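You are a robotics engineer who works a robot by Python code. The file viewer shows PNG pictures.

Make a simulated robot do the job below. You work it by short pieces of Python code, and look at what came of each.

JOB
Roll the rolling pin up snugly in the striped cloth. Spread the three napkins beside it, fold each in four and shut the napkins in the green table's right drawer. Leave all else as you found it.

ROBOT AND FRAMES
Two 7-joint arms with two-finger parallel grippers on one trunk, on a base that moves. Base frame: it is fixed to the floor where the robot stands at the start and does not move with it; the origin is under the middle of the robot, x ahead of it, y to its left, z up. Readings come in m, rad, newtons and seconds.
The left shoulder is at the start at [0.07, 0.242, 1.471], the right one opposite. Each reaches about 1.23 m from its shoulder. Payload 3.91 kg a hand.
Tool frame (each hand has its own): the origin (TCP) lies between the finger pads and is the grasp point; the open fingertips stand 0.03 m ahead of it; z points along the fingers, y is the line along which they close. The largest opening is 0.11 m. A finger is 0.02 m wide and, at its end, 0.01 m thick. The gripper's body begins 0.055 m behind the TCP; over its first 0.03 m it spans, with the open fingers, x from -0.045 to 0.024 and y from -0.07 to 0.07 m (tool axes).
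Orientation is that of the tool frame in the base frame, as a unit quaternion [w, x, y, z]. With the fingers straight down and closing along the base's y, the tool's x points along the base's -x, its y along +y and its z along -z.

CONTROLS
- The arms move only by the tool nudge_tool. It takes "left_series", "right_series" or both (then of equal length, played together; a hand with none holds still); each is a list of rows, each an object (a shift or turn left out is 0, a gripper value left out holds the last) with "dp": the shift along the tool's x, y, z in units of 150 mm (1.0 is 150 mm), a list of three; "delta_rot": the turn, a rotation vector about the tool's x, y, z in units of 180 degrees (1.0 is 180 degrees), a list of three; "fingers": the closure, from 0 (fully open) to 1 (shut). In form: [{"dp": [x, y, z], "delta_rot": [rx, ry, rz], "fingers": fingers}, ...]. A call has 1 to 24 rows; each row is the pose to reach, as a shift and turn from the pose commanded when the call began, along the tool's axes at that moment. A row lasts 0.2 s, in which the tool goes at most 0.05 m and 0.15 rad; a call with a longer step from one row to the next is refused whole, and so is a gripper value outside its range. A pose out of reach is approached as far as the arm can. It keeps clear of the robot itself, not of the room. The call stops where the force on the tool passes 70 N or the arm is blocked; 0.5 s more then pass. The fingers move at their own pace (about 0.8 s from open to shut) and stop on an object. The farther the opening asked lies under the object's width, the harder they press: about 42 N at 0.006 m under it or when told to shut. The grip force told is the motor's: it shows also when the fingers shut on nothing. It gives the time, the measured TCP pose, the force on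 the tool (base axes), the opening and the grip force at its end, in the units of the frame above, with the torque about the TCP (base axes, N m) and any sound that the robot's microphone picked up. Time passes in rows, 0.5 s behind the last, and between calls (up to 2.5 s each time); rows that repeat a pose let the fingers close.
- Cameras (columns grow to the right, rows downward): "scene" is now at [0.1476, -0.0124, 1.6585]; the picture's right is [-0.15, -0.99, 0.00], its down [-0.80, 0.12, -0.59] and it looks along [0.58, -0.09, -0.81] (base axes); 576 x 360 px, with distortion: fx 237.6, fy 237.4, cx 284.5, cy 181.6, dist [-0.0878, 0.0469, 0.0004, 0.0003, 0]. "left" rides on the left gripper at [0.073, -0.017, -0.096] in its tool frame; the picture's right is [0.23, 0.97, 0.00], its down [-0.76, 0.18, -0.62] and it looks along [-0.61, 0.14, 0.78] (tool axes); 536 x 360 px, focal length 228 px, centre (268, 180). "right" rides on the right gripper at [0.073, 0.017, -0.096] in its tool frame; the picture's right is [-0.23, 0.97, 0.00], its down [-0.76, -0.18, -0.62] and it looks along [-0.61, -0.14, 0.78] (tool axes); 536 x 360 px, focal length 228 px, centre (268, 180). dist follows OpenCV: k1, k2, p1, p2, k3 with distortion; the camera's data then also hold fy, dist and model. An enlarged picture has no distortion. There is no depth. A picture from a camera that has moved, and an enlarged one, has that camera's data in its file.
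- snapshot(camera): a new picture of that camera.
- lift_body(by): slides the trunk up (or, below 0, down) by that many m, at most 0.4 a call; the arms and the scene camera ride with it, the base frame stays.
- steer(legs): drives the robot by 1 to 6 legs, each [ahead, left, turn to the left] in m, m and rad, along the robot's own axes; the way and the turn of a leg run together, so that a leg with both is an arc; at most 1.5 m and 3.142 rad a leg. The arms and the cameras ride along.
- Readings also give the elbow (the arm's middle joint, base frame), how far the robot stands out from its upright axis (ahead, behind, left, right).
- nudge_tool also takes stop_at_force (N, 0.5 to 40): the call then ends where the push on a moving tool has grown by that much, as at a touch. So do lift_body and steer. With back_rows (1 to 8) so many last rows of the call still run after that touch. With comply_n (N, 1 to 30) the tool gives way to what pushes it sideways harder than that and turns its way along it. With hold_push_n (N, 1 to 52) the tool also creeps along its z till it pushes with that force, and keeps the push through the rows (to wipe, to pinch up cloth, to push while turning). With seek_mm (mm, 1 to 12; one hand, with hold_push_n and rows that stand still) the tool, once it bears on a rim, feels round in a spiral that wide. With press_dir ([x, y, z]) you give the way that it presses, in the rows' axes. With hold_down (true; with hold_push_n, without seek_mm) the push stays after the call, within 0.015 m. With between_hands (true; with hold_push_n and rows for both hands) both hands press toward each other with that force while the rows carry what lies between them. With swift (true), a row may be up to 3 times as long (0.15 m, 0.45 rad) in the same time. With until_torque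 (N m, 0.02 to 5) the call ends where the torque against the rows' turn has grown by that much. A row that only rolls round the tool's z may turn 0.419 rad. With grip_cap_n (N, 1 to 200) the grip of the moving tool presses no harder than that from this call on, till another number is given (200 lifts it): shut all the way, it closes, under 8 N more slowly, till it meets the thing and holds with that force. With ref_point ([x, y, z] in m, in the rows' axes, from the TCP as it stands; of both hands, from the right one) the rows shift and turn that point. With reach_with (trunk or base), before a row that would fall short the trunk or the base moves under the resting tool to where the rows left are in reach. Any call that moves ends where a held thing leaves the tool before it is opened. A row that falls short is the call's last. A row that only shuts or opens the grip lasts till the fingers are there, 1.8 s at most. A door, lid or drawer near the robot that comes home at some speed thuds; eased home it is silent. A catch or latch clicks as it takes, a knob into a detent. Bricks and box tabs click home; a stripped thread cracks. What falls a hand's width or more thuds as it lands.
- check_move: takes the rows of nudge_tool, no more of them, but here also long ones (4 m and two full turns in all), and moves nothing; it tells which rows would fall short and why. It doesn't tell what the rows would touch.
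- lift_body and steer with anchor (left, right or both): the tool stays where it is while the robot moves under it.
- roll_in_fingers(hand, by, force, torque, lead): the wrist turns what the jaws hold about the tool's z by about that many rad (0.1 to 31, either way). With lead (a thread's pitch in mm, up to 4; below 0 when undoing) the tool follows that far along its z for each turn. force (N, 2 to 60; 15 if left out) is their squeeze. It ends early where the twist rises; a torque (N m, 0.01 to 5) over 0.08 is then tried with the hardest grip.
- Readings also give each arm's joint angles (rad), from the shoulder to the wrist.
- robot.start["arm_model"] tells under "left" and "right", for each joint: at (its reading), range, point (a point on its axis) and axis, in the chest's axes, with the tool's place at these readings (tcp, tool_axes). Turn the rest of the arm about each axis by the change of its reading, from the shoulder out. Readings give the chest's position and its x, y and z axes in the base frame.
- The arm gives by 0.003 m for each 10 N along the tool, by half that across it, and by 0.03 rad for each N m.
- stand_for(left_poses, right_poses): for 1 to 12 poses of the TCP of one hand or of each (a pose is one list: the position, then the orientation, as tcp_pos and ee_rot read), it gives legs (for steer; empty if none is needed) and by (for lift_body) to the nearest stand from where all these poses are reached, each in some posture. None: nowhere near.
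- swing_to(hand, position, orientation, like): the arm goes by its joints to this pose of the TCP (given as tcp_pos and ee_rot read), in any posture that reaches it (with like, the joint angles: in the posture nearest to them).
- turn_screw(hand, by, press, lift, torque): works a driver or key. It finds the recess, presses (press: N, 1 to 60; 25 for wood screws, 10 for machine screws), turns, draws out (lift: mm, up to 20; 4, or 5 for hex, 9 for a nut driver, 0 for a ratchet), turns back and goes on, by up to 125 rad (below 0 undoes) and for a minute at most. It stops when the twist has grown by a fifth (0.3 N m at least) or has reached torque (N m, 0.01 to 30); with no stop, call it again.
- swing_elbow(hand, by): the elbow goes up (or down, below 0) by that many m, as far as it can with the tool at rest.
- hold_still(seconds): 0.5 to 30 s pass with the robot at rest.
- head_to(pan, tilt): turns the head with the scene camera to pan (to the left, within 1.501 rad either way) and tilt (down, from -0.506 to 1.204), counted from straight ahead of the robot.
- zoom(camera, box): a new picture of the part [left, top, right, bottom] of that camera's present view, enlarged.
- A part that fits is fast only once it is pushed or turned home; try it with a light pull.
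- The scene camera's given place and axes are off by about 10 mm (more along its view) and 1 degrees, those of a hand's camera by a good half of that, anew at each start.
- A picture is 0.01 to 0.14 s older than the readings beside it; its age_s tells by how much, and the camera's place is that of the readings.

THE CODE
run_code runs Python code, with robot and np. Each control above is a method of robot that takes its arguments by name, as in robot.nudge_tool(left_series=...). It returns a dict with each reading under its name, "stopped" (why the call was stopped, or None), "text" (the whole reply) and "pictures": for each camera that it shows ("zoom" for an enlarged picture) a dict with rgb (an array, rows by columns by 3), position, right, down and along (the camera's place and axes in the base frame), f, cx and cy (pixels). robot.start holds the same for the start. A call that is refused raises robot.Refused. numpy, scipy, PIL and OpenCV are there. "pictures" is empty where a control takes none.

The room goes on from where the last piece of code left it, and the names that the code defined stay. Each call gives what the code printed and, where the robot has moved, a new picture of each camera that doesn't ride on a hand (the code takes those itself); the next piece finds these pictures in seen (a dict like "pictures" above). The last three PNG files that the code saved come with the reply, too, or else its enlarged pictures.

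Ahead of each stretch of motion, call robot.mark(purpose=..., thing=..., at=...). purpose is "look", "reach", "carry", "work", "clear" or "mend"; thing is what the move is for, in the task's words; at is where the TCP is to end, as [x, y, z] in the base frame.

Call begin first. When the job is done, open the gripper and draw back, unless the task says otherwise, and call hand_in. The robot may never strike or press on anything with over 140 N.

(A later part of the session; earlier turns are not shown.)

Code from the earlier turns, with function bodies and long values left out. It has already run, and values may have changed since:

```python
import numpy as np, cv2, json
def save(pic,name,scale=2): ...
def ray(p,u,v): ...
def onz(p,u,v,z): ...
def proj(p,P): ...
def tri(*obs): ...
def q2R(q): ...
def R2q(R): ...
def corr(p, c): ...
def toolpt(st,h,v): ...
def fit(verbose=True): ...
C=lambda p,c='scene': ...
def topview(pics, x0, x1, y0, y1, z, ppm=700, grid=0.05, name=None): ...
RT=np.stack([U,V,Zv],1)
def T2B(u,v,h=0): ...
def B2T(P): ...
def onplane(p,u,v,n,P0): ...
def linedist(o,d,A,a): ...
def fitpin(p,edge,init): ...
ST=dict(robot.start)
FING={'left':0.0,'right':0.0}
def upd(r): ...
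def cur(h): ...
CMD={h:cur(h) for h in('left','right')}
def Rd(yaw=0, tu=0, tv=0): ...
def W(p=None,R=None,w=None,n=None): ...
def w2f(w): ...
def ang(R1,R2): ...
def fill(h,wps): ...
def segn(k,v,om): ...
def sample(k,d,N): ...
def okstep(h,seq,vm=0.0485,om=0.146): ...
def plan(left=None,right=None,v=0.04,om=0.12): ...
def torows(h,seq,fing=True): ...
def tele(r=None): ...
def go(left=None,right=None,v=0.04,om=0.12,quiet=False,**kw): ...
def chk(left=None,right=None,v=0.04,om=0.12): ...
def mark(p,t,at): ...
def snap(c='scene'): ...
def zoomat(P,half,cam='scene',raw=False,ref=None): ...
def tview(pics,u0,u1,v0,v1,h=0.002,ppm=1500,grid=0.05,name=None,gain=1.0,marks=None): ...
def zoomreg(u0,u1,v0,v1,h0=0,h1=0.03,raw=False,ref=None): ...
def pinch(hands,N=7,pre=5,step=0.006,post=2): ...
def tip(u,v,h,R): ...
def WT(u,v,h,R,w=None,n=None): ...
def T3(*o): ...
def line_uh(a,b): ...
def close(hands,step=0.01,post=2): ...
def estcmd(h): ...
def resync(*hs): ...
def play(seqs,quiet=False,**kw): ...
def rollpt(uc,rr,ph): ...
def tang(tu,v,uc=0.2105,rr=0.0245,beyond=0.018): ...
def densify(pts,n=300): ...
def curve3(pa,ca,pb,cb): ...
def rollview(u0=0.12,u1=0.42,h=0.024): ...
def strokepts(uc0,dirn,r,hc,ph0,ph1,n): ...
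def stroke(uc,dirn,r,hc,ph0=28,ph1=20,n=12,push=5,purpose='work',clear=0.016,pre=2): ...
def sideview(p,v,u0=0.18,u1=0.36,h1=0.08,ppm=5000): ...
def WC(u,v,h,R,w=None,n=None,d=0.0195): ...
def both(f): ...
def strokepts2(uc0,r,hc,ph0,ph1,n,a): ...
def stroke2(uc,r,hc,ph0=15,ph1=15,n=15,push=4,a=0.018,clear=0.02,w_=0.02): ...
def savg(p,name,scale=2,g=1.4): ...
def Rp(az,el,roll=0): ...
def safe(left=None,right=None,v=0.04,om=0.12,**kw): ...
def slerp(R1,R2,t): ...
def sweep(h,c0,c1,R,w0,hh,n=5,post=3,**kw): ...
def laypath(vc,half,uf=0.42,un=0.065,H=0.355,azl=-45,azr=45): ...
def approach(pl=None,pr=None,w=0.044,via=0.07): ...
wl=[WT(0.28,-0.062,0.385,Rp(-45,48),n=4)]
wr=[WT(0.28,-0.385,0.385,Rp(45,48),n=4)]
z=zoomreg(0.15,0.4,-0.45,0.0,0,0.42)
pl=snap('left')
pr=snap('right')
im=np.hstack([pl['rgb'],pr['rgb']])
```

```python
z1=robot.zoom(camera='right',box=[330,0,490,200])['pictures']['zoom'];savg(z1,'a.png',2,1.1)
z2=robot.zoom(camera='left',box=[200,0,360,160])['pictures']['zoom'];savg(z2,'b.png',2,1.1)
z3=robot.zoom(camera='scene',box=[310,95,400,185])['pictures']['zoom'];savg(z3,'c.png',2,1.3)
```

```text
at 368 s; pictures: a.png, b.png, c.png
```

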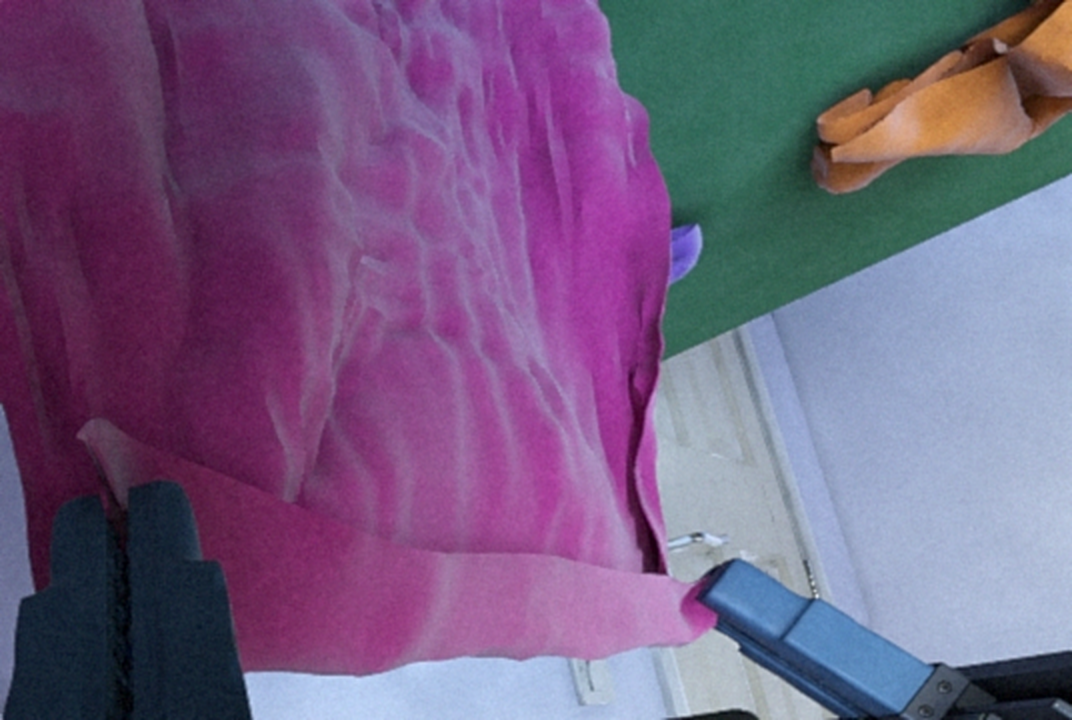

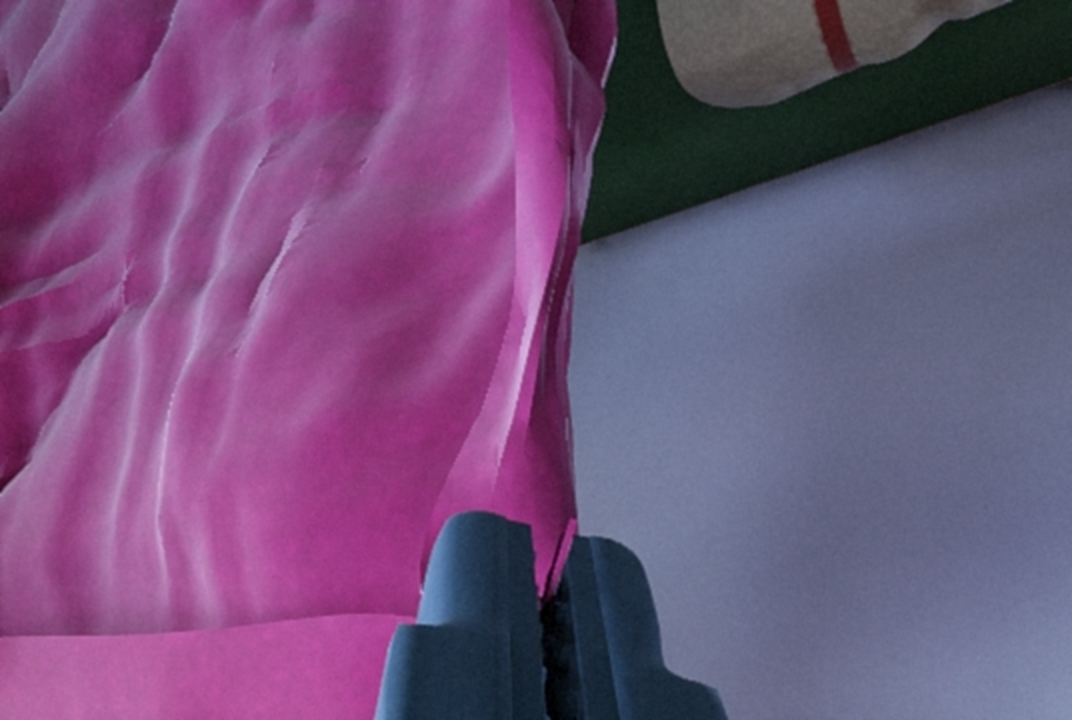

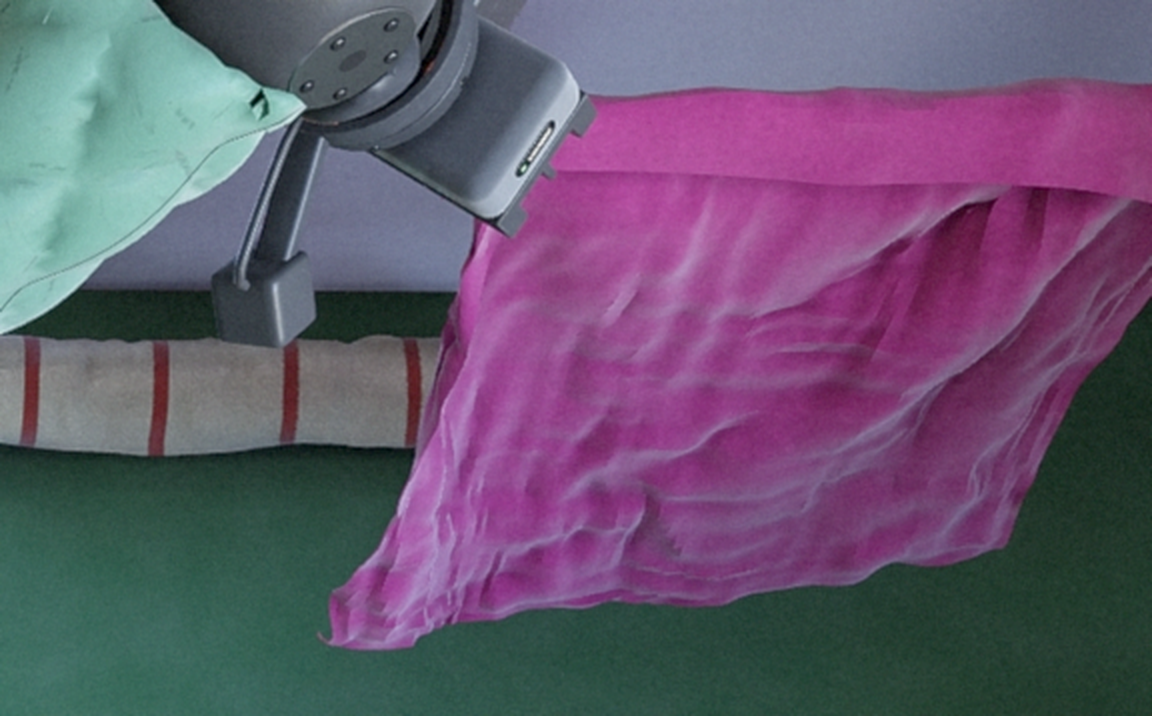

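```python
def laypath(vc,half,uf=0.42,un=0.075,H=0.355,azl=-45,azr=45,hend=0.008):
    prof=[(uf-0.07,H+0.015,42,0.6,4),(uf,H-0.005,38,1,4),(uf-0.045,0.27,50,1,4),(uf-0.14,0.165,68,1,4),(un+0.095,0.07,82,1,4),(un+0.012,0.022,89,1,4),(un,hend,90,1,2)]
    v0=(B2T(toolpt(ST,'left',[0,0,.03]))[1]+B2T(toolpt(ST,'right',[0,0,.03]))[1])/2
    wl=[WT(u,v0+(vc-v0)*k+half,h,Rp(azl,el),n=n) for u,h,el,k,n in prof];wr=[WT(u,v0+(vc-v0)*k-half,h,Rp(azr,el),n=n) for u,h,el,k,n in prof]
    return wl,wr
print(ST['stands out'])
wl,wr=laypath(-0.255,0.1455)
chk(wl,wr)
mark('carry','magenta napkin',wl[-1]['p'])
r=safe(left=wl,right=wr);print(ST['stands out'])
z=zoomreg(0.0,0.5,-0.5,0.0);tview([z],0.0,0.5,-0.5,0.0,name='t.png',ppm=1600,gain=1.3)
pl=snap('left');pr=snap('right')
im=np.hstack([pl['rgb'],pr['rgb']]);savg({'rgb':im},'h.png',1.5,1.3)
```

```text
[0.71, 0.27, 0.4, 0.73]
26 rows; every row is in reach
  l T [ 0.0739 -0.1084  0.0383] F [-0.2  0.   1. ] w 0.0022 g 41.6 elb [-0.09  0.37  0.18] q [ 0.5   0.09 -1.24  1.68  0.5  -1.73  0.5 ]
  r T [ 0.0752 -0.3989  0.0368] F [0.5 0.4 0.4] w 0.0022 g 40.6 elb [-0.41 -0.54  0.3 ] q [-0.24  0.87 -0.12  1.93  0.78 -1.48 -0.43]
[0.56, 0.27, 0.33, 0.75]
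at 374 s; pictures: scene, t.png, h.png
```

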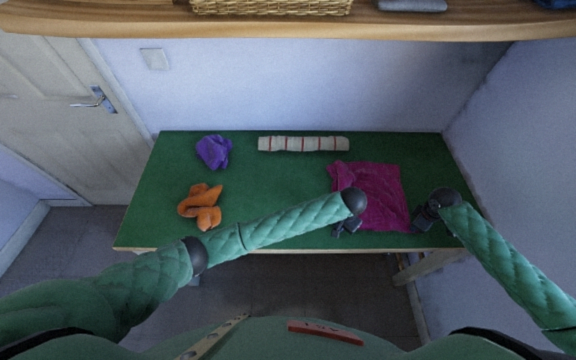

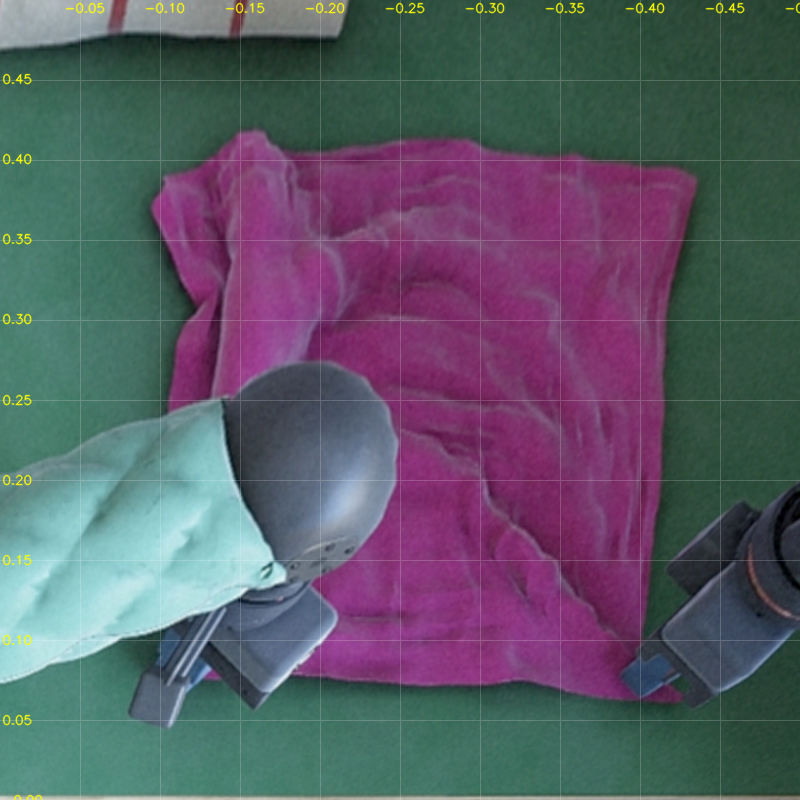

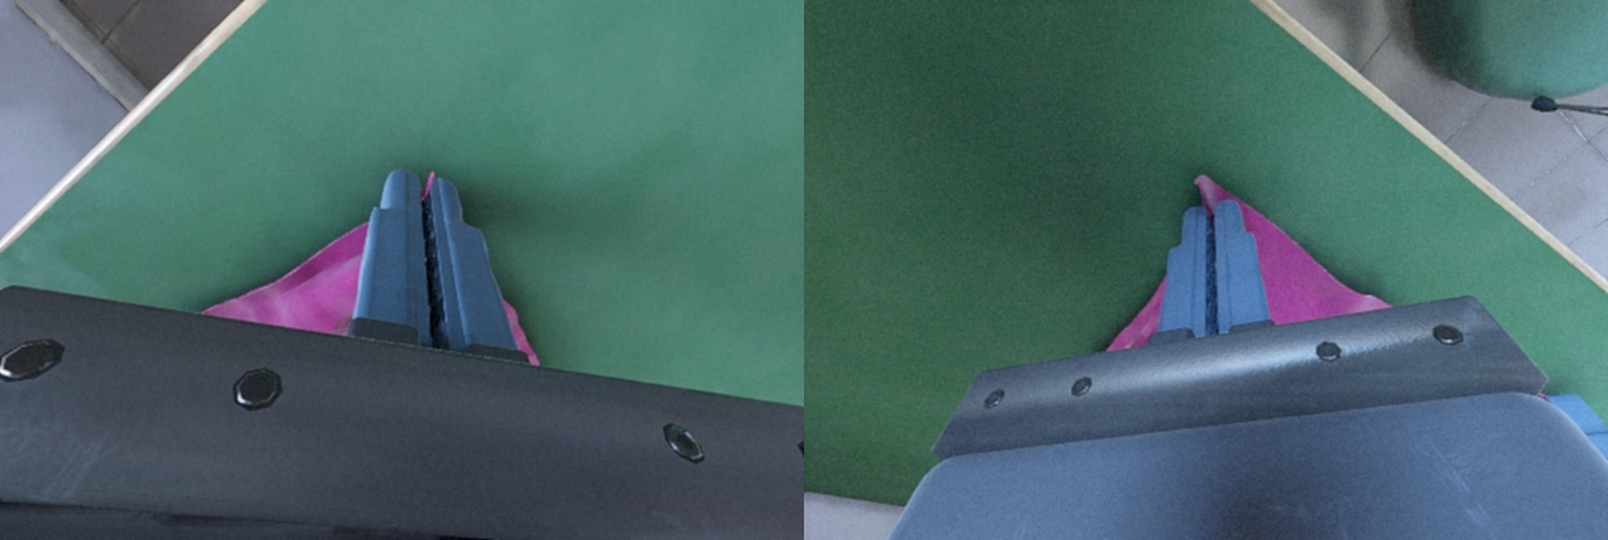

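```python
z=zoomreg(0.2,0.45,-0.25,-0.05);savg(z,'z.png',2,1.3);tview([z],0.2,0.46,-0.25,-0.03,name='t.png',ppm=3500,gain=1.3,grid=0.02)
```

```text
at 374 s; pictures: z.png, t.png
```

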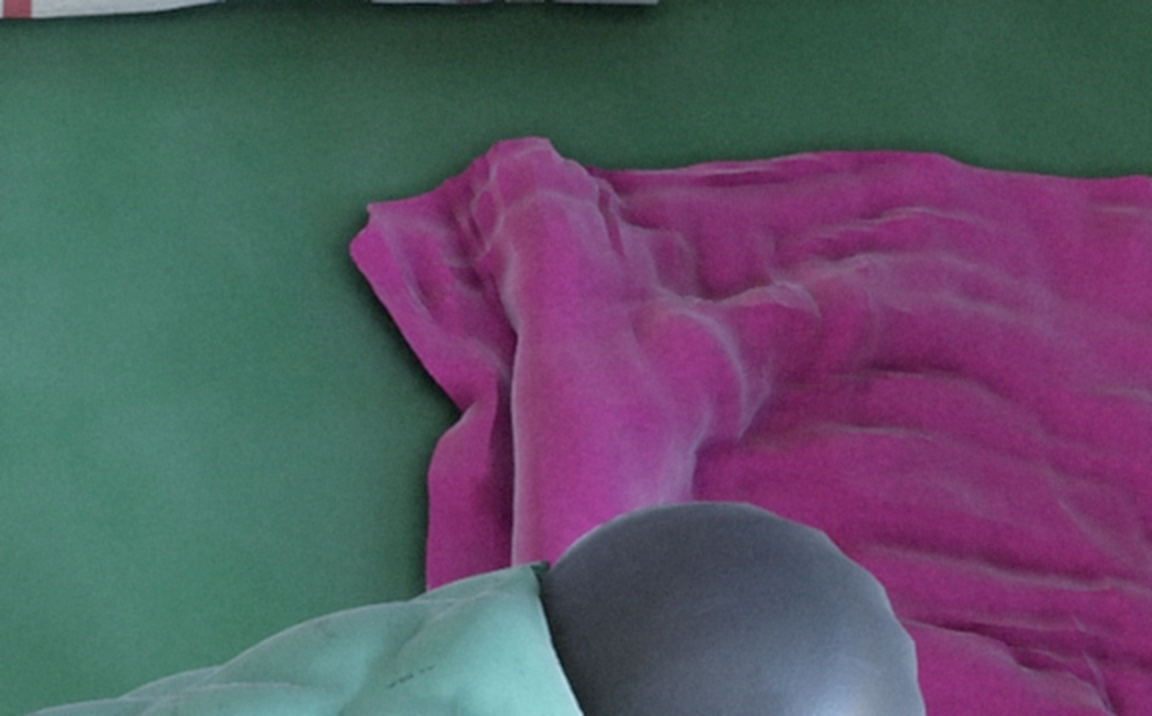

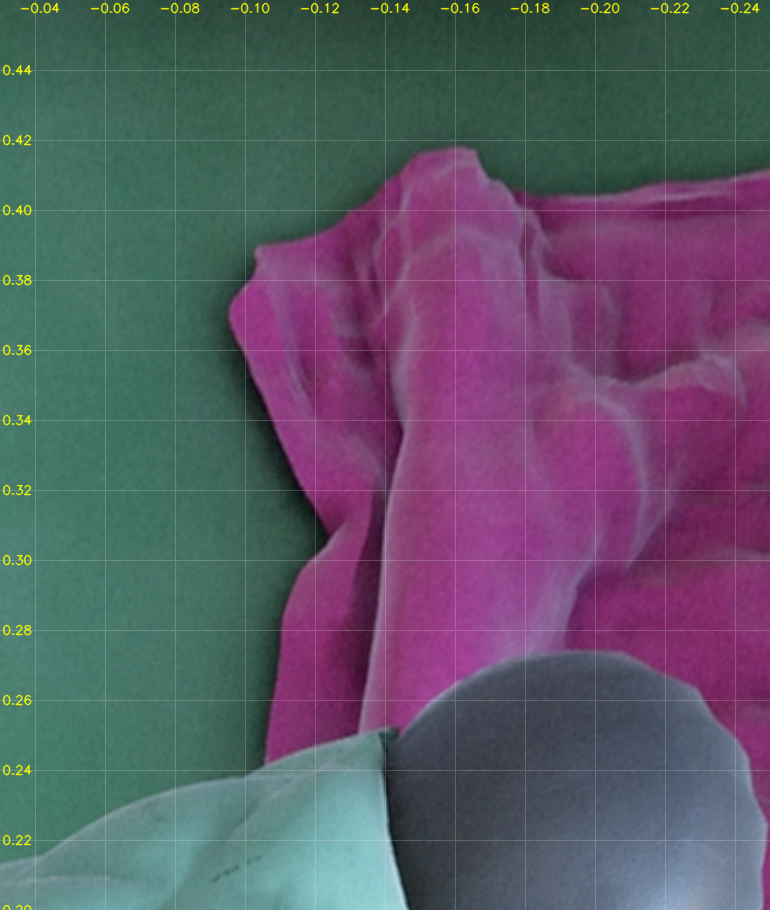

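```python
p0=B2T(toolpt(ST,'left',[0,0,.03]))
wl=[WT(p0[0],p0[1],0.008,Rd(-45),w=0.03,n=3),WT(p0[0]+0.0,p0[1]+0.005,0.045,Rd(-40),w=0.044,n=3),WT(0.22,-0.10,0.10,Rd(5),n=6),WT(0.365,-0.12,0.075,Rd(45),n=6)]
mark('reach','magenta napkin',tip(0.368,-0.12,0.002,Rd(45)))
r=safe(left=wl)
pl=C(snap('left'),'left');savg(pl,'h.png',2,1.2)
z=zoomreg(0.0,0.5,-0.5,0.0);tview([z],0.0,0.5,-0.5,0.0,name='t.png',ppm=1600,gain=1.3)
tview([pl],0.15,0.45,-0.28,0.0,name='t2.png',ppm=3000,gain=1.1,grid=0.02,h=0.004)
```

```text
l T [ 0.3654 -0.1197  0.1037] F [-0.2  0.4  1.1] w 0.0439 g 0.0 elb [-0.02  0.21  0.25] q [ 0.65 -0.22 -0.7   1.11  0.26 -1.74  1.52]
  r T [ 0.0756 -0.3994  0.037 ] F [ 0.3 -0.   0.2] w 0.0022 g 40.7 elb [-0.41 -0.54  0.3 ] q [-0.24  0.87 -0.12  1.94  0.78 -1.48 -0.43]
at 379 s; pictures: scene, h.png, t.png, t2.png
```

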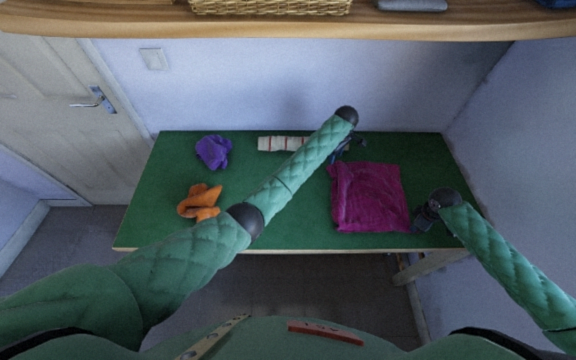

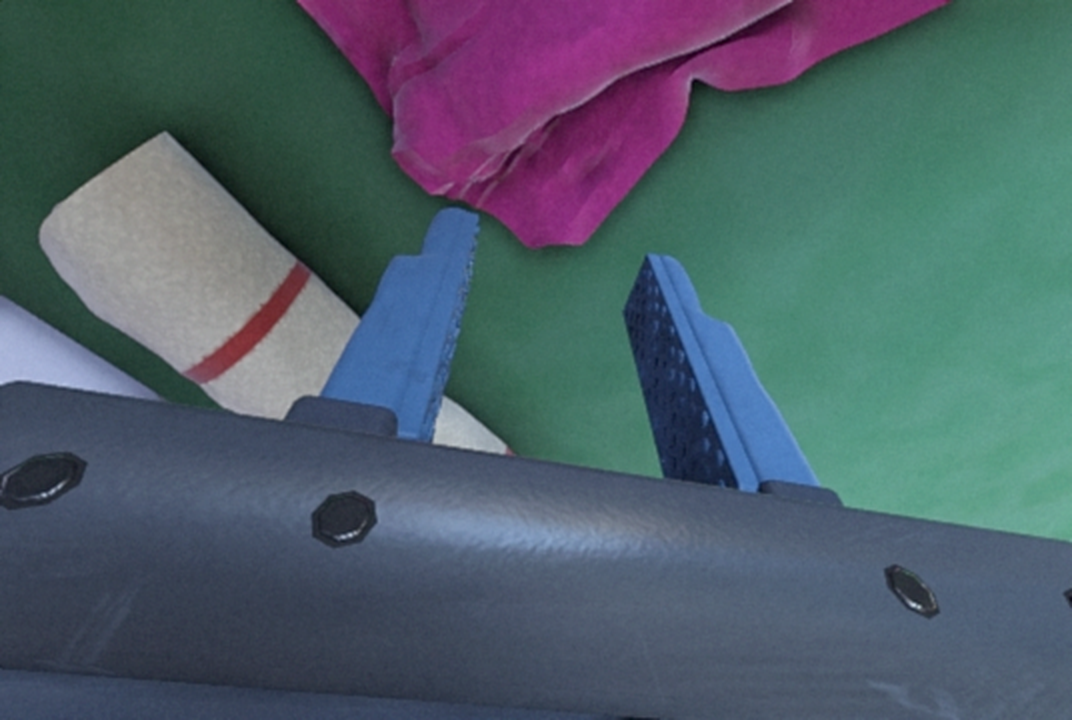

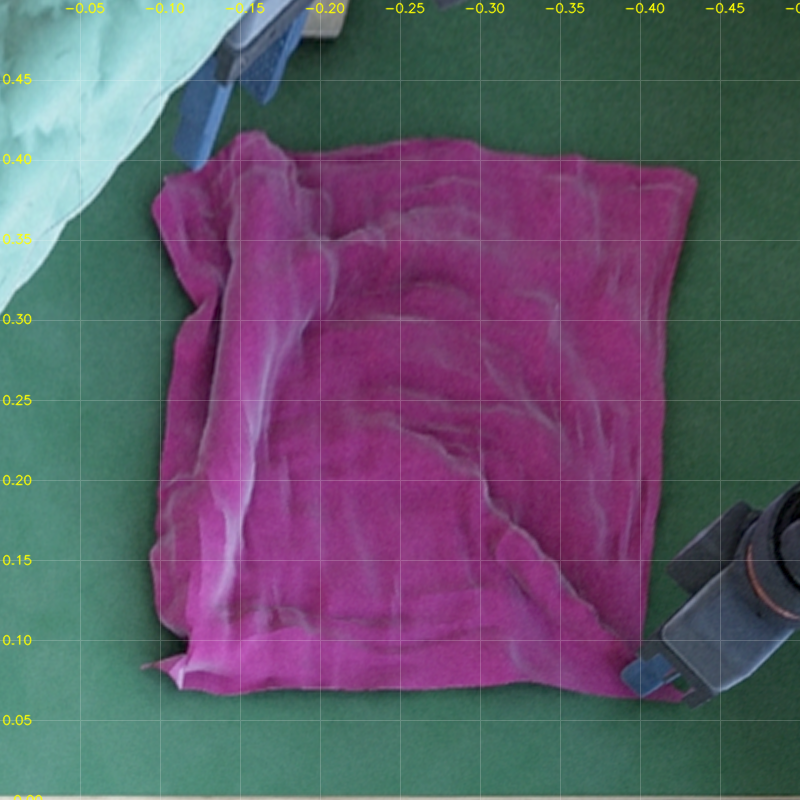

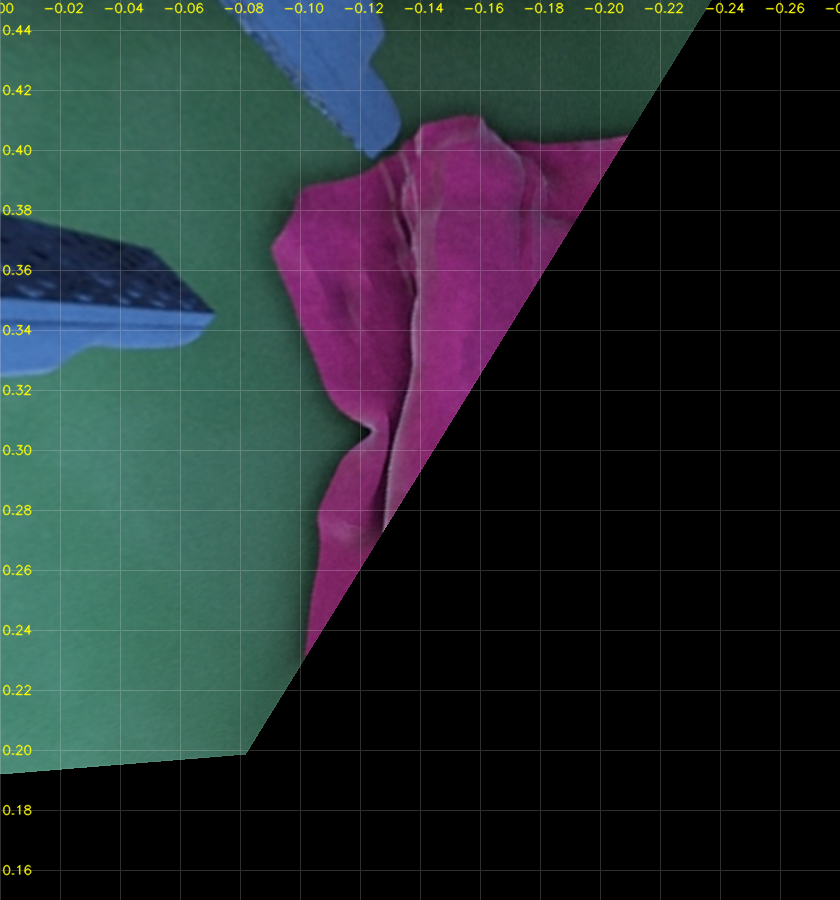

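```python
R=Rd(45)
r=safe(left=[WT(0.365,-0.120,0.025,R,n=2.5),WT(0.365,-0.120,0.005,R,n=2.5)],quiet=True)
r=pinch(['left'])
assert ST['left_gripper_width']>0.001
wl=[WT(0.368,-0.114,0.018,R,n=2),WT(0.388,-0.080,0.022,R,n=4),WT(0.395,-0.068,0.018,R,n=3)]
mark('work','magenta napkin',wl[-1]['p'])
r=safe(left=wl,stop_at_force=2.5)
z=zoomreg(0.0,0.5,-0.5,0.0);tview([z],0.0,0.5,-0.5,0.0,name='t.png',ppm=1600,gain=1.3)
pl=C(snap('left'),'left');savg(pl,'h.png',2,1.2)
```

```text
l T [ 0.3655 -0.1211  0.0318] F [ 1.2 -0.3  6.7] w 0.0022 g 41.9 elb [-0.03  0.21  0.25] q [ 0.63 -0.24 -0.7   0.98  0.24 -1.6   1.5 ]
  r T [ 0.0755 -0.3994  0.0372] F [ 0.2 -0.2  0.3] w 0.0022 g 41.2 elb [-0.41 -0.54  0.3 ] q [-0.24  0.87 -0.12  1.94  0.78 -1.48 -0.43]
  l T [ 0.3944 -0.0676  0.0475] F [-1.2 -0.4  0.9] w 0.0018 g 42.0 elb [-0.01  0.24  0.25] q [ 0.65 -0.18 -0.66  1.02  0.26 -1.63  1.44]
  r T [ 0.0757 -0.3992  0.0371] F [0.7 0.6 0.3] w 0.0022 g 41.1 elb [-0.41 -0.54  0.3 ] q [-0.24  0.87 -0.12  1.94  0.78 -1.48 -0.43]
at 389 s; pictures: scene, t.png, h.png
```

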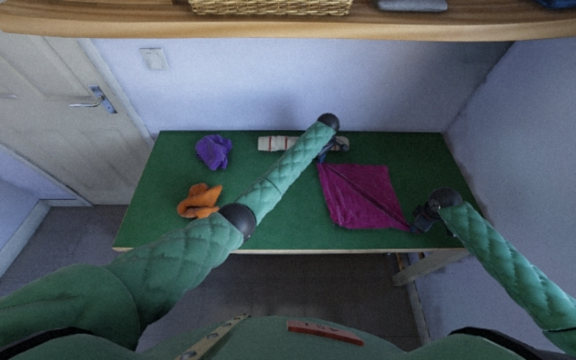

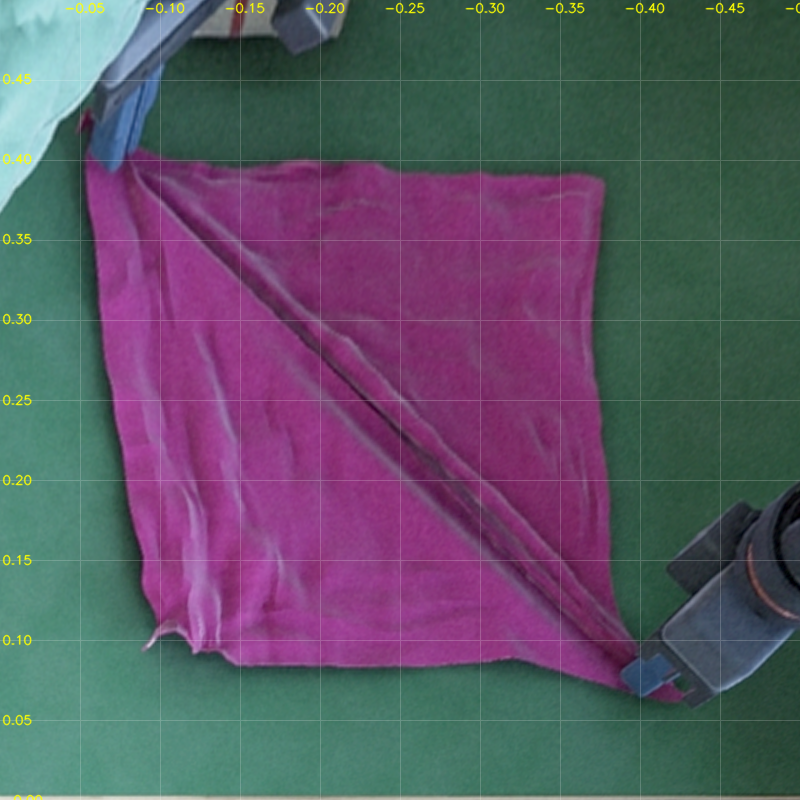

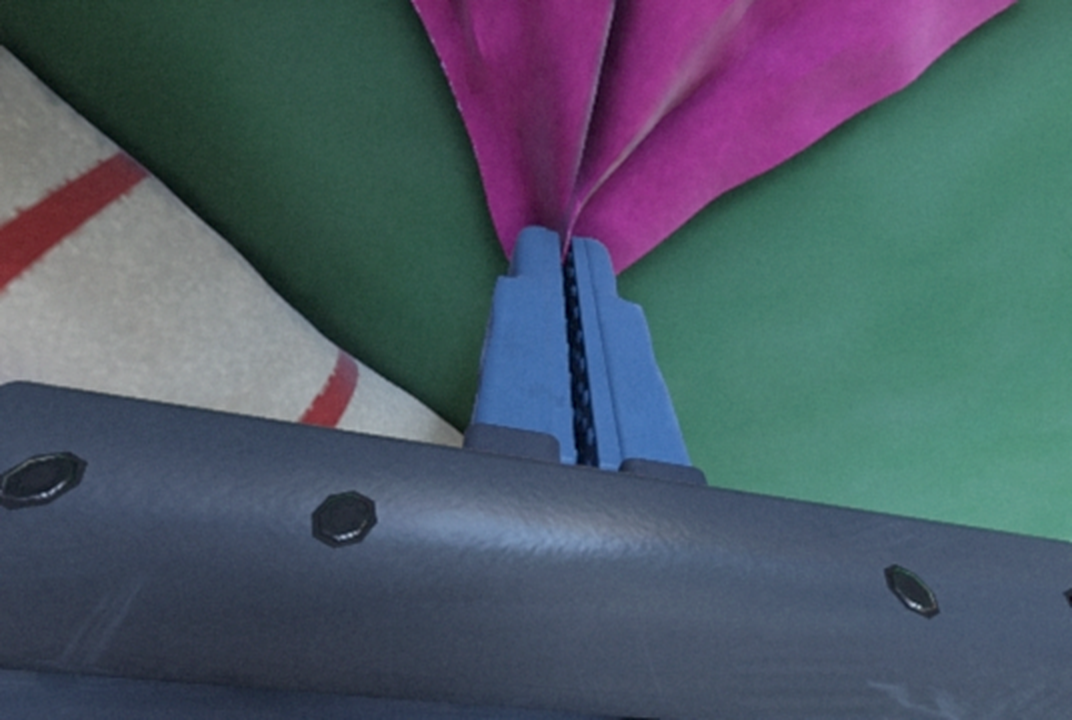

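```python
print(robot.hold_still.__name__ if False else '', end='');tele()
pr0=B2T(toolpt(ST,'right',[0,0,.03]))
wl=[WT(0.385,-0.078,0.008,Rd(45),n=2),WT(0.385,-0.078,0.008,Rd(45),w=0.03,n=3),WT(0.385,-0.078,0.045,Rd(40),w=0.044,n=3),WT(0.25,-0.09,0.09,Rd(0),n=6),WT(0.115,-0.11,0.06,Rd(-45),n=6)]
wr=[WT(pr0[0]+0.002,pr0[1]+0.002,0.007,Rd(45),n=2),WT(pr0[0]+0.002,pr0[1]+0.002,0.007,Rd(45),w=0.03,n=3),WT(pr0[0],pr0[1],0.045,Rd(40),w=0.044,n=3),WT(0.22,-0.385,0.09,Rd(0),n=6),WT(0.366,-0.356,0.06,Rd(-45),n=6)]
mark('reach','magenta napkin',tip(0.115,-0.11,0.002,Rd(-45)))
r=safe(left=wl,right=wr);print(ST['stands out'])
pl=C(snap('left'),'left');pr=C(snap('right'),'right')
im=np.hstack([pl['rgb'],pr['rgb']]);savg({'rgb':im},'h.png',1.5,1.3)
z=zoomreg(0.0,0.5,-0.5,0.0);tview([z],0.0,0.5,-0.5,0.0,name='t.png',ppm=1600,gain=1.3)
tview([pl],0.03,0.2,-0.22,-0.02,name='t2.png',ppm=4000,gain=1.1,grid=0.02,h=0.004)
```

```text
l T [ 0.3944 -0.0676  0.0475] F [-1.2 -0.4  0.9] w 0.0018 g 42.0 elb [-0.01  0.24  0.25] q [ 0.65 -0.18 -0.66  1.02  0.26 -1.63  1.44]
  r T [ 0.0757 -0.3992  0.0371] F [0.7 0.6 0.3] w 0.0022 g 41.1 elb [-0.41 -0.54  0.3 ] q [-0.24  0.87 -0.12  1.94  0.78 -1.48 -0.43]
  l T [ 0.1146 -0.1093  0.0903] F [0.1 0.4 0.9] w 0.045 g 0.1 elb [-0.07  0.35  0.19] q [ 0.53  0.06 -1.16  1.69  0.51 -1.83  0.46]
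  r T [ 0.367  -0.3569  0.0905] F [0.2 0.3 0.3] w 0.0454 g 0.1 elb [-0.14 -0.35  0.21] q [ 0.38  0.42 -0.08  1.44  0.44 -1.79  0.81]
[0.85, 0.27, 0.32, 0.54]
at 394 s; pictures: scene, h.png, t.png, t2.png
```

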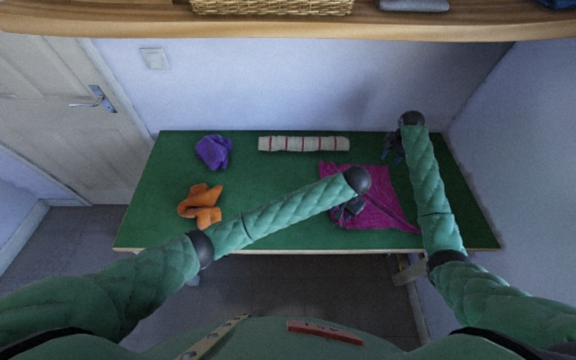

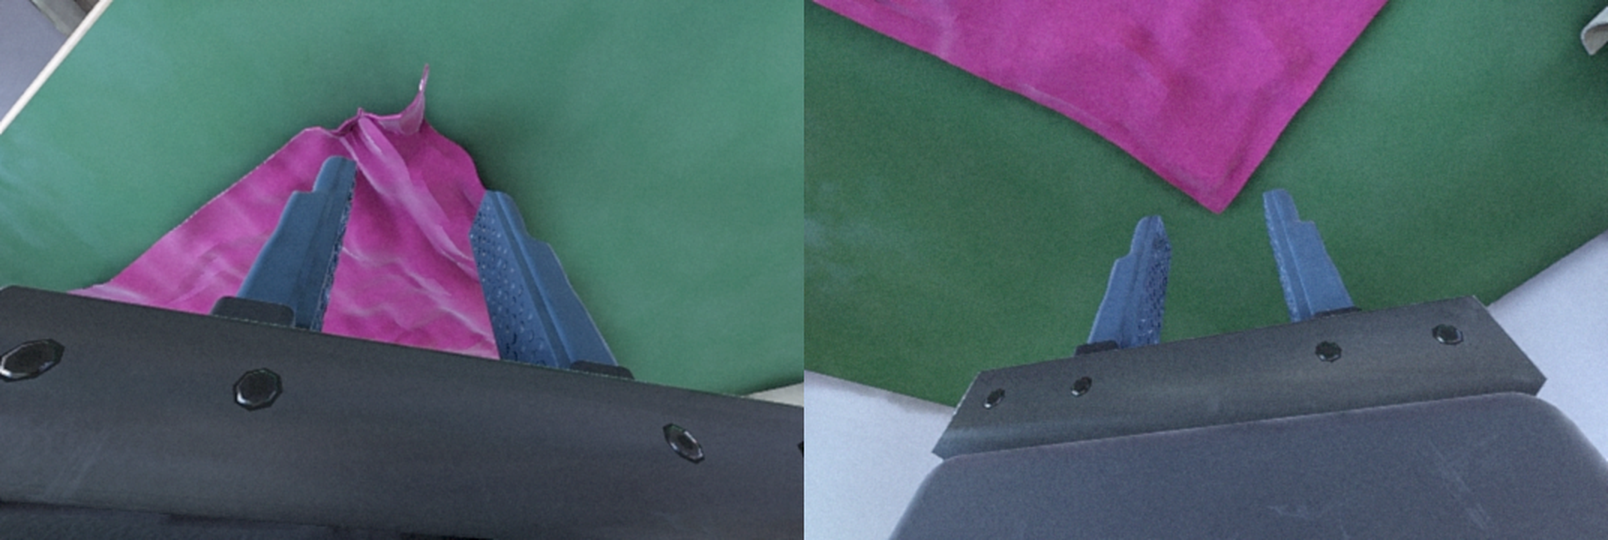

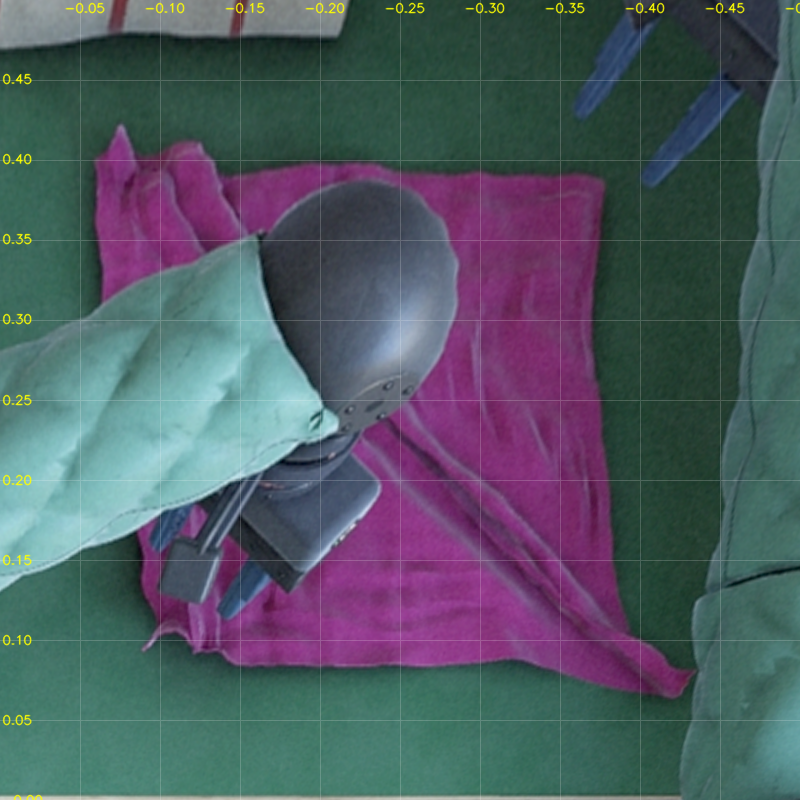

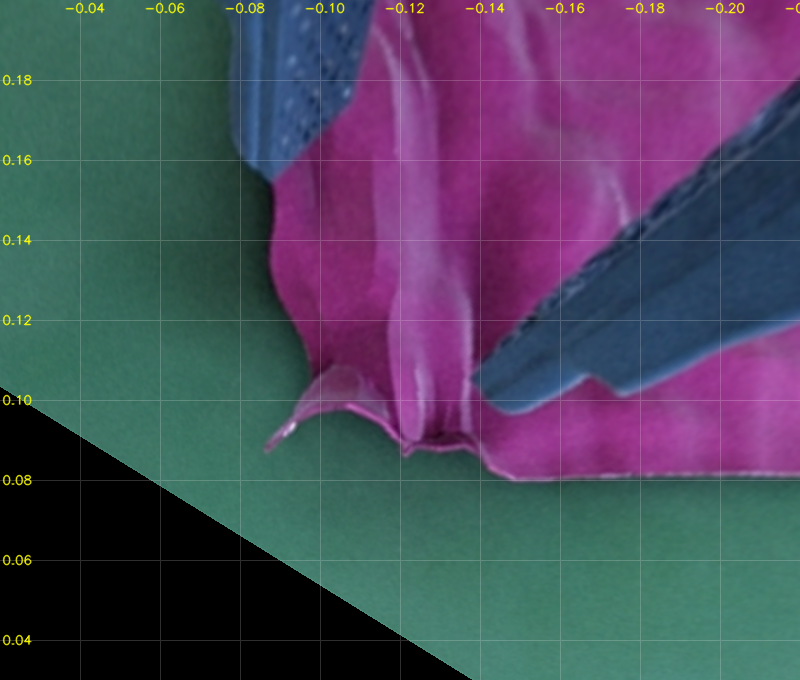

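```python
R=Rd(-45)
r=safe(left=[WT(0.111,-0.116,0.022,R,w=0.034,n=2.5),WT(0.111,-0.116,0.005,R,n=2)],right=[WT(0.364,-0.353,0.022,R,w=0.030,n=2.5),WT(0.364,-0.353,0.004,R,n=2)],quiet=True)
def pressdrag(d,N=4,pre=5,n=6,post=1):
    seqs={}
    for h,dv in d.items():
        p,R=CMD[h];f=FING[h];dv=RT@np.array([dv[0],dv[1],0.])
        s=0.5-0.5*np.cos(np.linspace(0,np.pi,n+1)[1:])
        seqs[h]=[(p,R,f)]*pre+[(p+dv*k,R,f) for k in s]+[(p+dv,R,f)]*post
    return play(seqs,hold_push_n=N)
mark('work','magenta napkin',tip(0.092,-0.098,0.002,R))
r=pressdrag({'left':(-0.020,0.017),'right':(0.012,-0.026)},N=4.5)
pl=C(snap('left'),'left');pr=C(snap('right'),'right')
im=np.hstack([pl['rgb'],pr['rgb']]);savg({'rgb':im},'h.png',1.5,1.3)
z=zoomreg(0.0,0.5,-0.5,0.0);tview([z],0.0,0.5,-0.5,0.0,name='t.png',ppm=1600,gain=1.3)
```

```text
l T [ 0.091  -0.0993  0.0319] F [ 1.9 -0.8  3.7] w 0.0342 g 0.0 elb [-0.09  0.37  0.18] q [ 0.48  0.09 -1.2   1.66  0.47 -1.74  0.46]
  r T [ 0.3755 -0.3776  0.0318] F [-0.5  3.8  5.7] w 0.0302 g 0.1 elb [-0.13 -0.35  0.21] q [ 0.4   0.42 -0.09  1.3   0.42 -1.68  0.76]
at 398 s; pictures: scene, h.png, t.png
```

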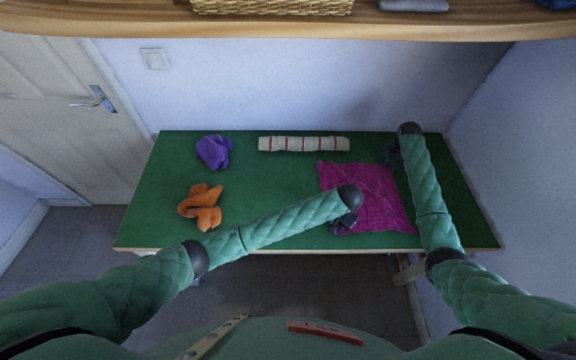

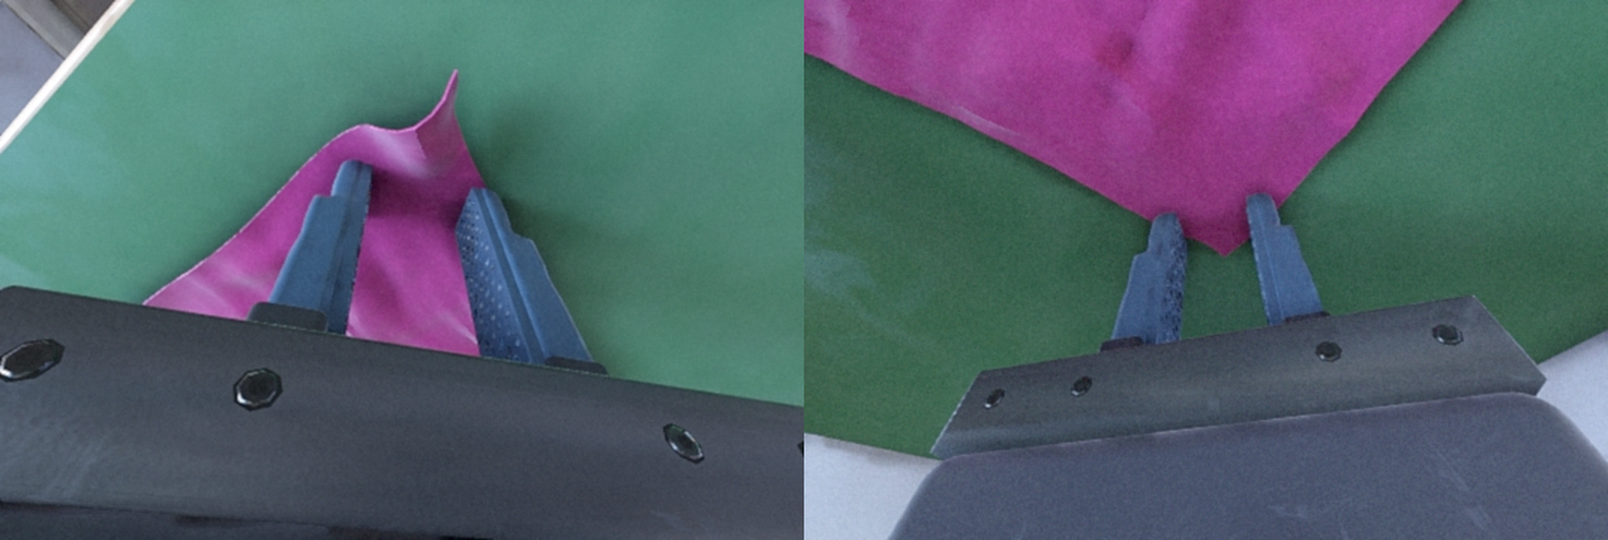

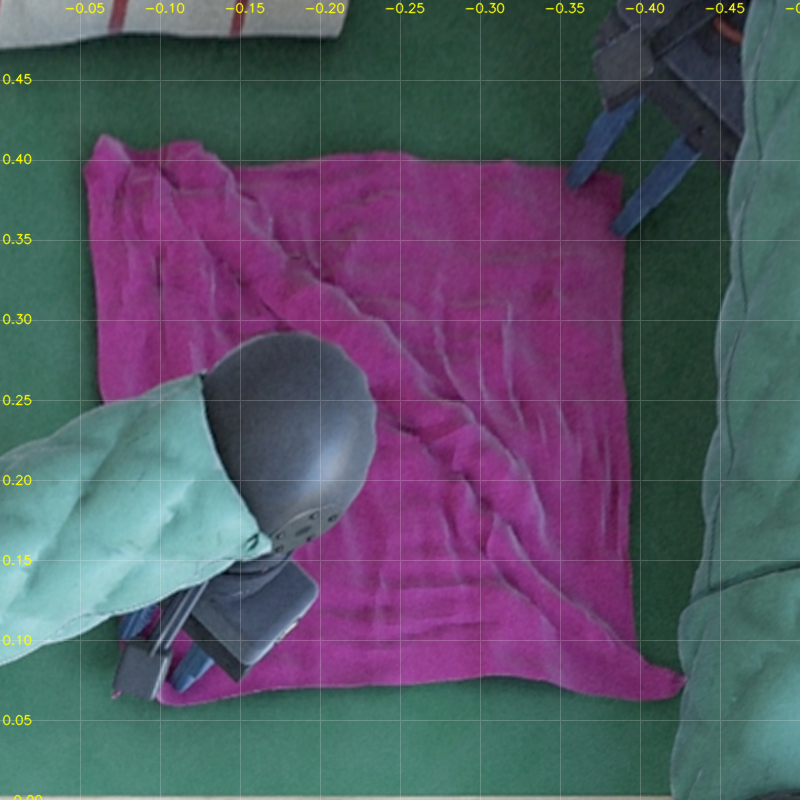

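```python
zo=zoomreg(0.05,0.30,0.31,0.54,0,0.06);savg(zo,'o.png',2,1.1)
zp=zoomreg(0.34,0.60,0.31,0.54,0,0.06);savg(zp,'p.png',2,1.5)
tview([zo,zp],0.03,0.62,0.25,0.6,h=0.01,name='t.png',ppm=1700,gain=1.3)
```

```text
at 398 s; pictures: o.png, p.png, t.png
```

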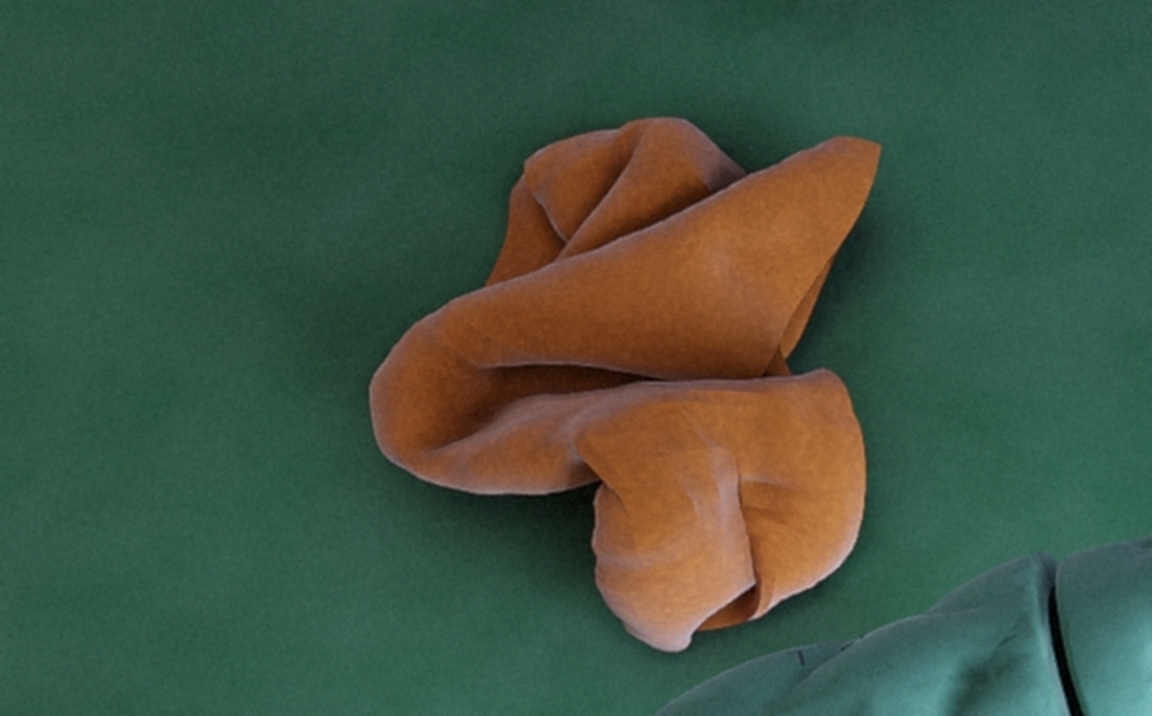

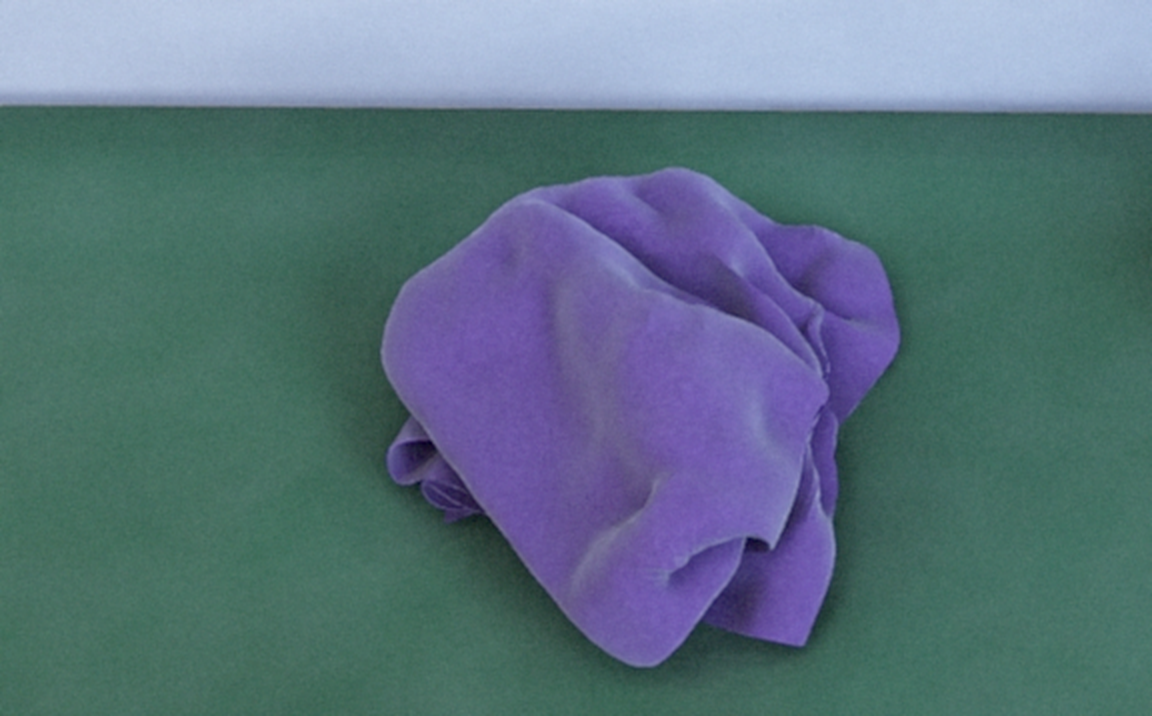

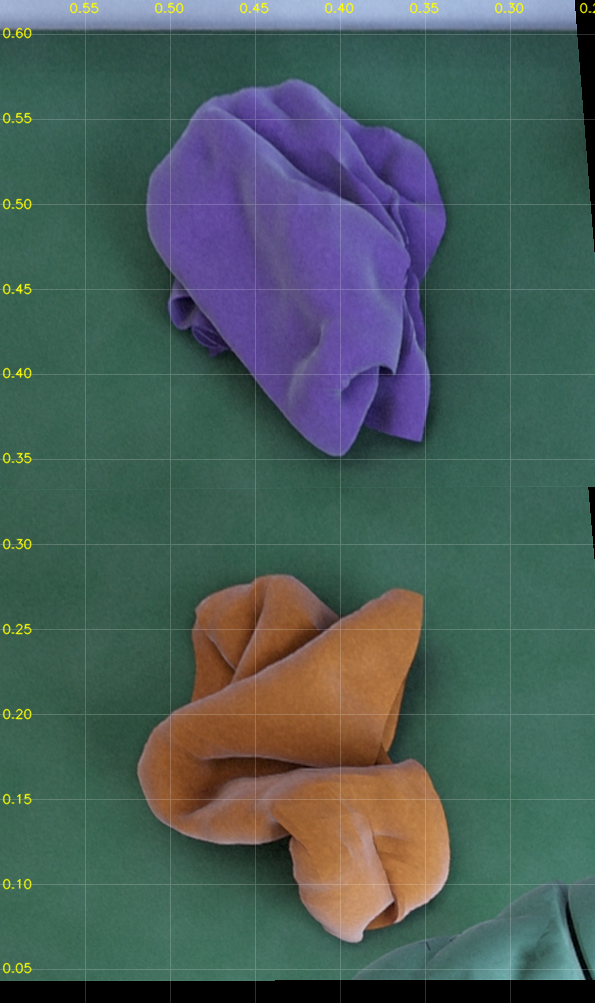

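```python
resync()
wl=[WT(0.091,-0.099,0.04,Rd(-45),n=2),WT(0.16,0.12,0.12,Rd(-52),w=0.05,n=6),WT(0.25,0.37,0.11,Rd(-62),n=7)]
wr=[WT(0.375,-0.378,0.04,Rd(-45),n=2),WT(0.28,-0.25,0.14,Rp(0,70),w=0.044,n=6),WT(0.16,0.02,0.15,Rp(70,35),n=9)]
chk(wl,wr)
mark('reach','orange napkin',tip(0.25,0.37,0.02,Rd(-62)))
r=safe(left=wl,right=wr);print(ST['stands out'])
pl=C(snap('left'),'left');pr=C(snap('right'),'right')
savg(pl,'a.png',2,1.1);savg(pr,'b.png',2,1.1)
z=zoomreg(0.0,0.5,-0.5,0.0);tview([z],0.0,0.5,-0.5,0.0,name='t.png',ppm=1400,gain=1.3)
```

```text
21 rows; every row is in reach
  l T [0.2488 0.371  0.1388] F [-0.2  0.5  0.9] w 0.05 g 0.0 elb [-0.11  0.73  0.34] q [ 0.6   0.81 -0.94  1.87  0.94 -1.6  -0.23]
  r T [ 0.1501 -0.0051  0.167 ] F [0.3 0.3 0.1] w 0.0443 g 0.1 elb [-0.32 -0.43  0.21] q [ 0.01  0.63 -0.44  2.1   1.14 -0.98 -0.7 ]
[0.74, 0.27, 0.71, 0.64]
at 403 s; pictures: scene, a.png, b.png, t.png
```

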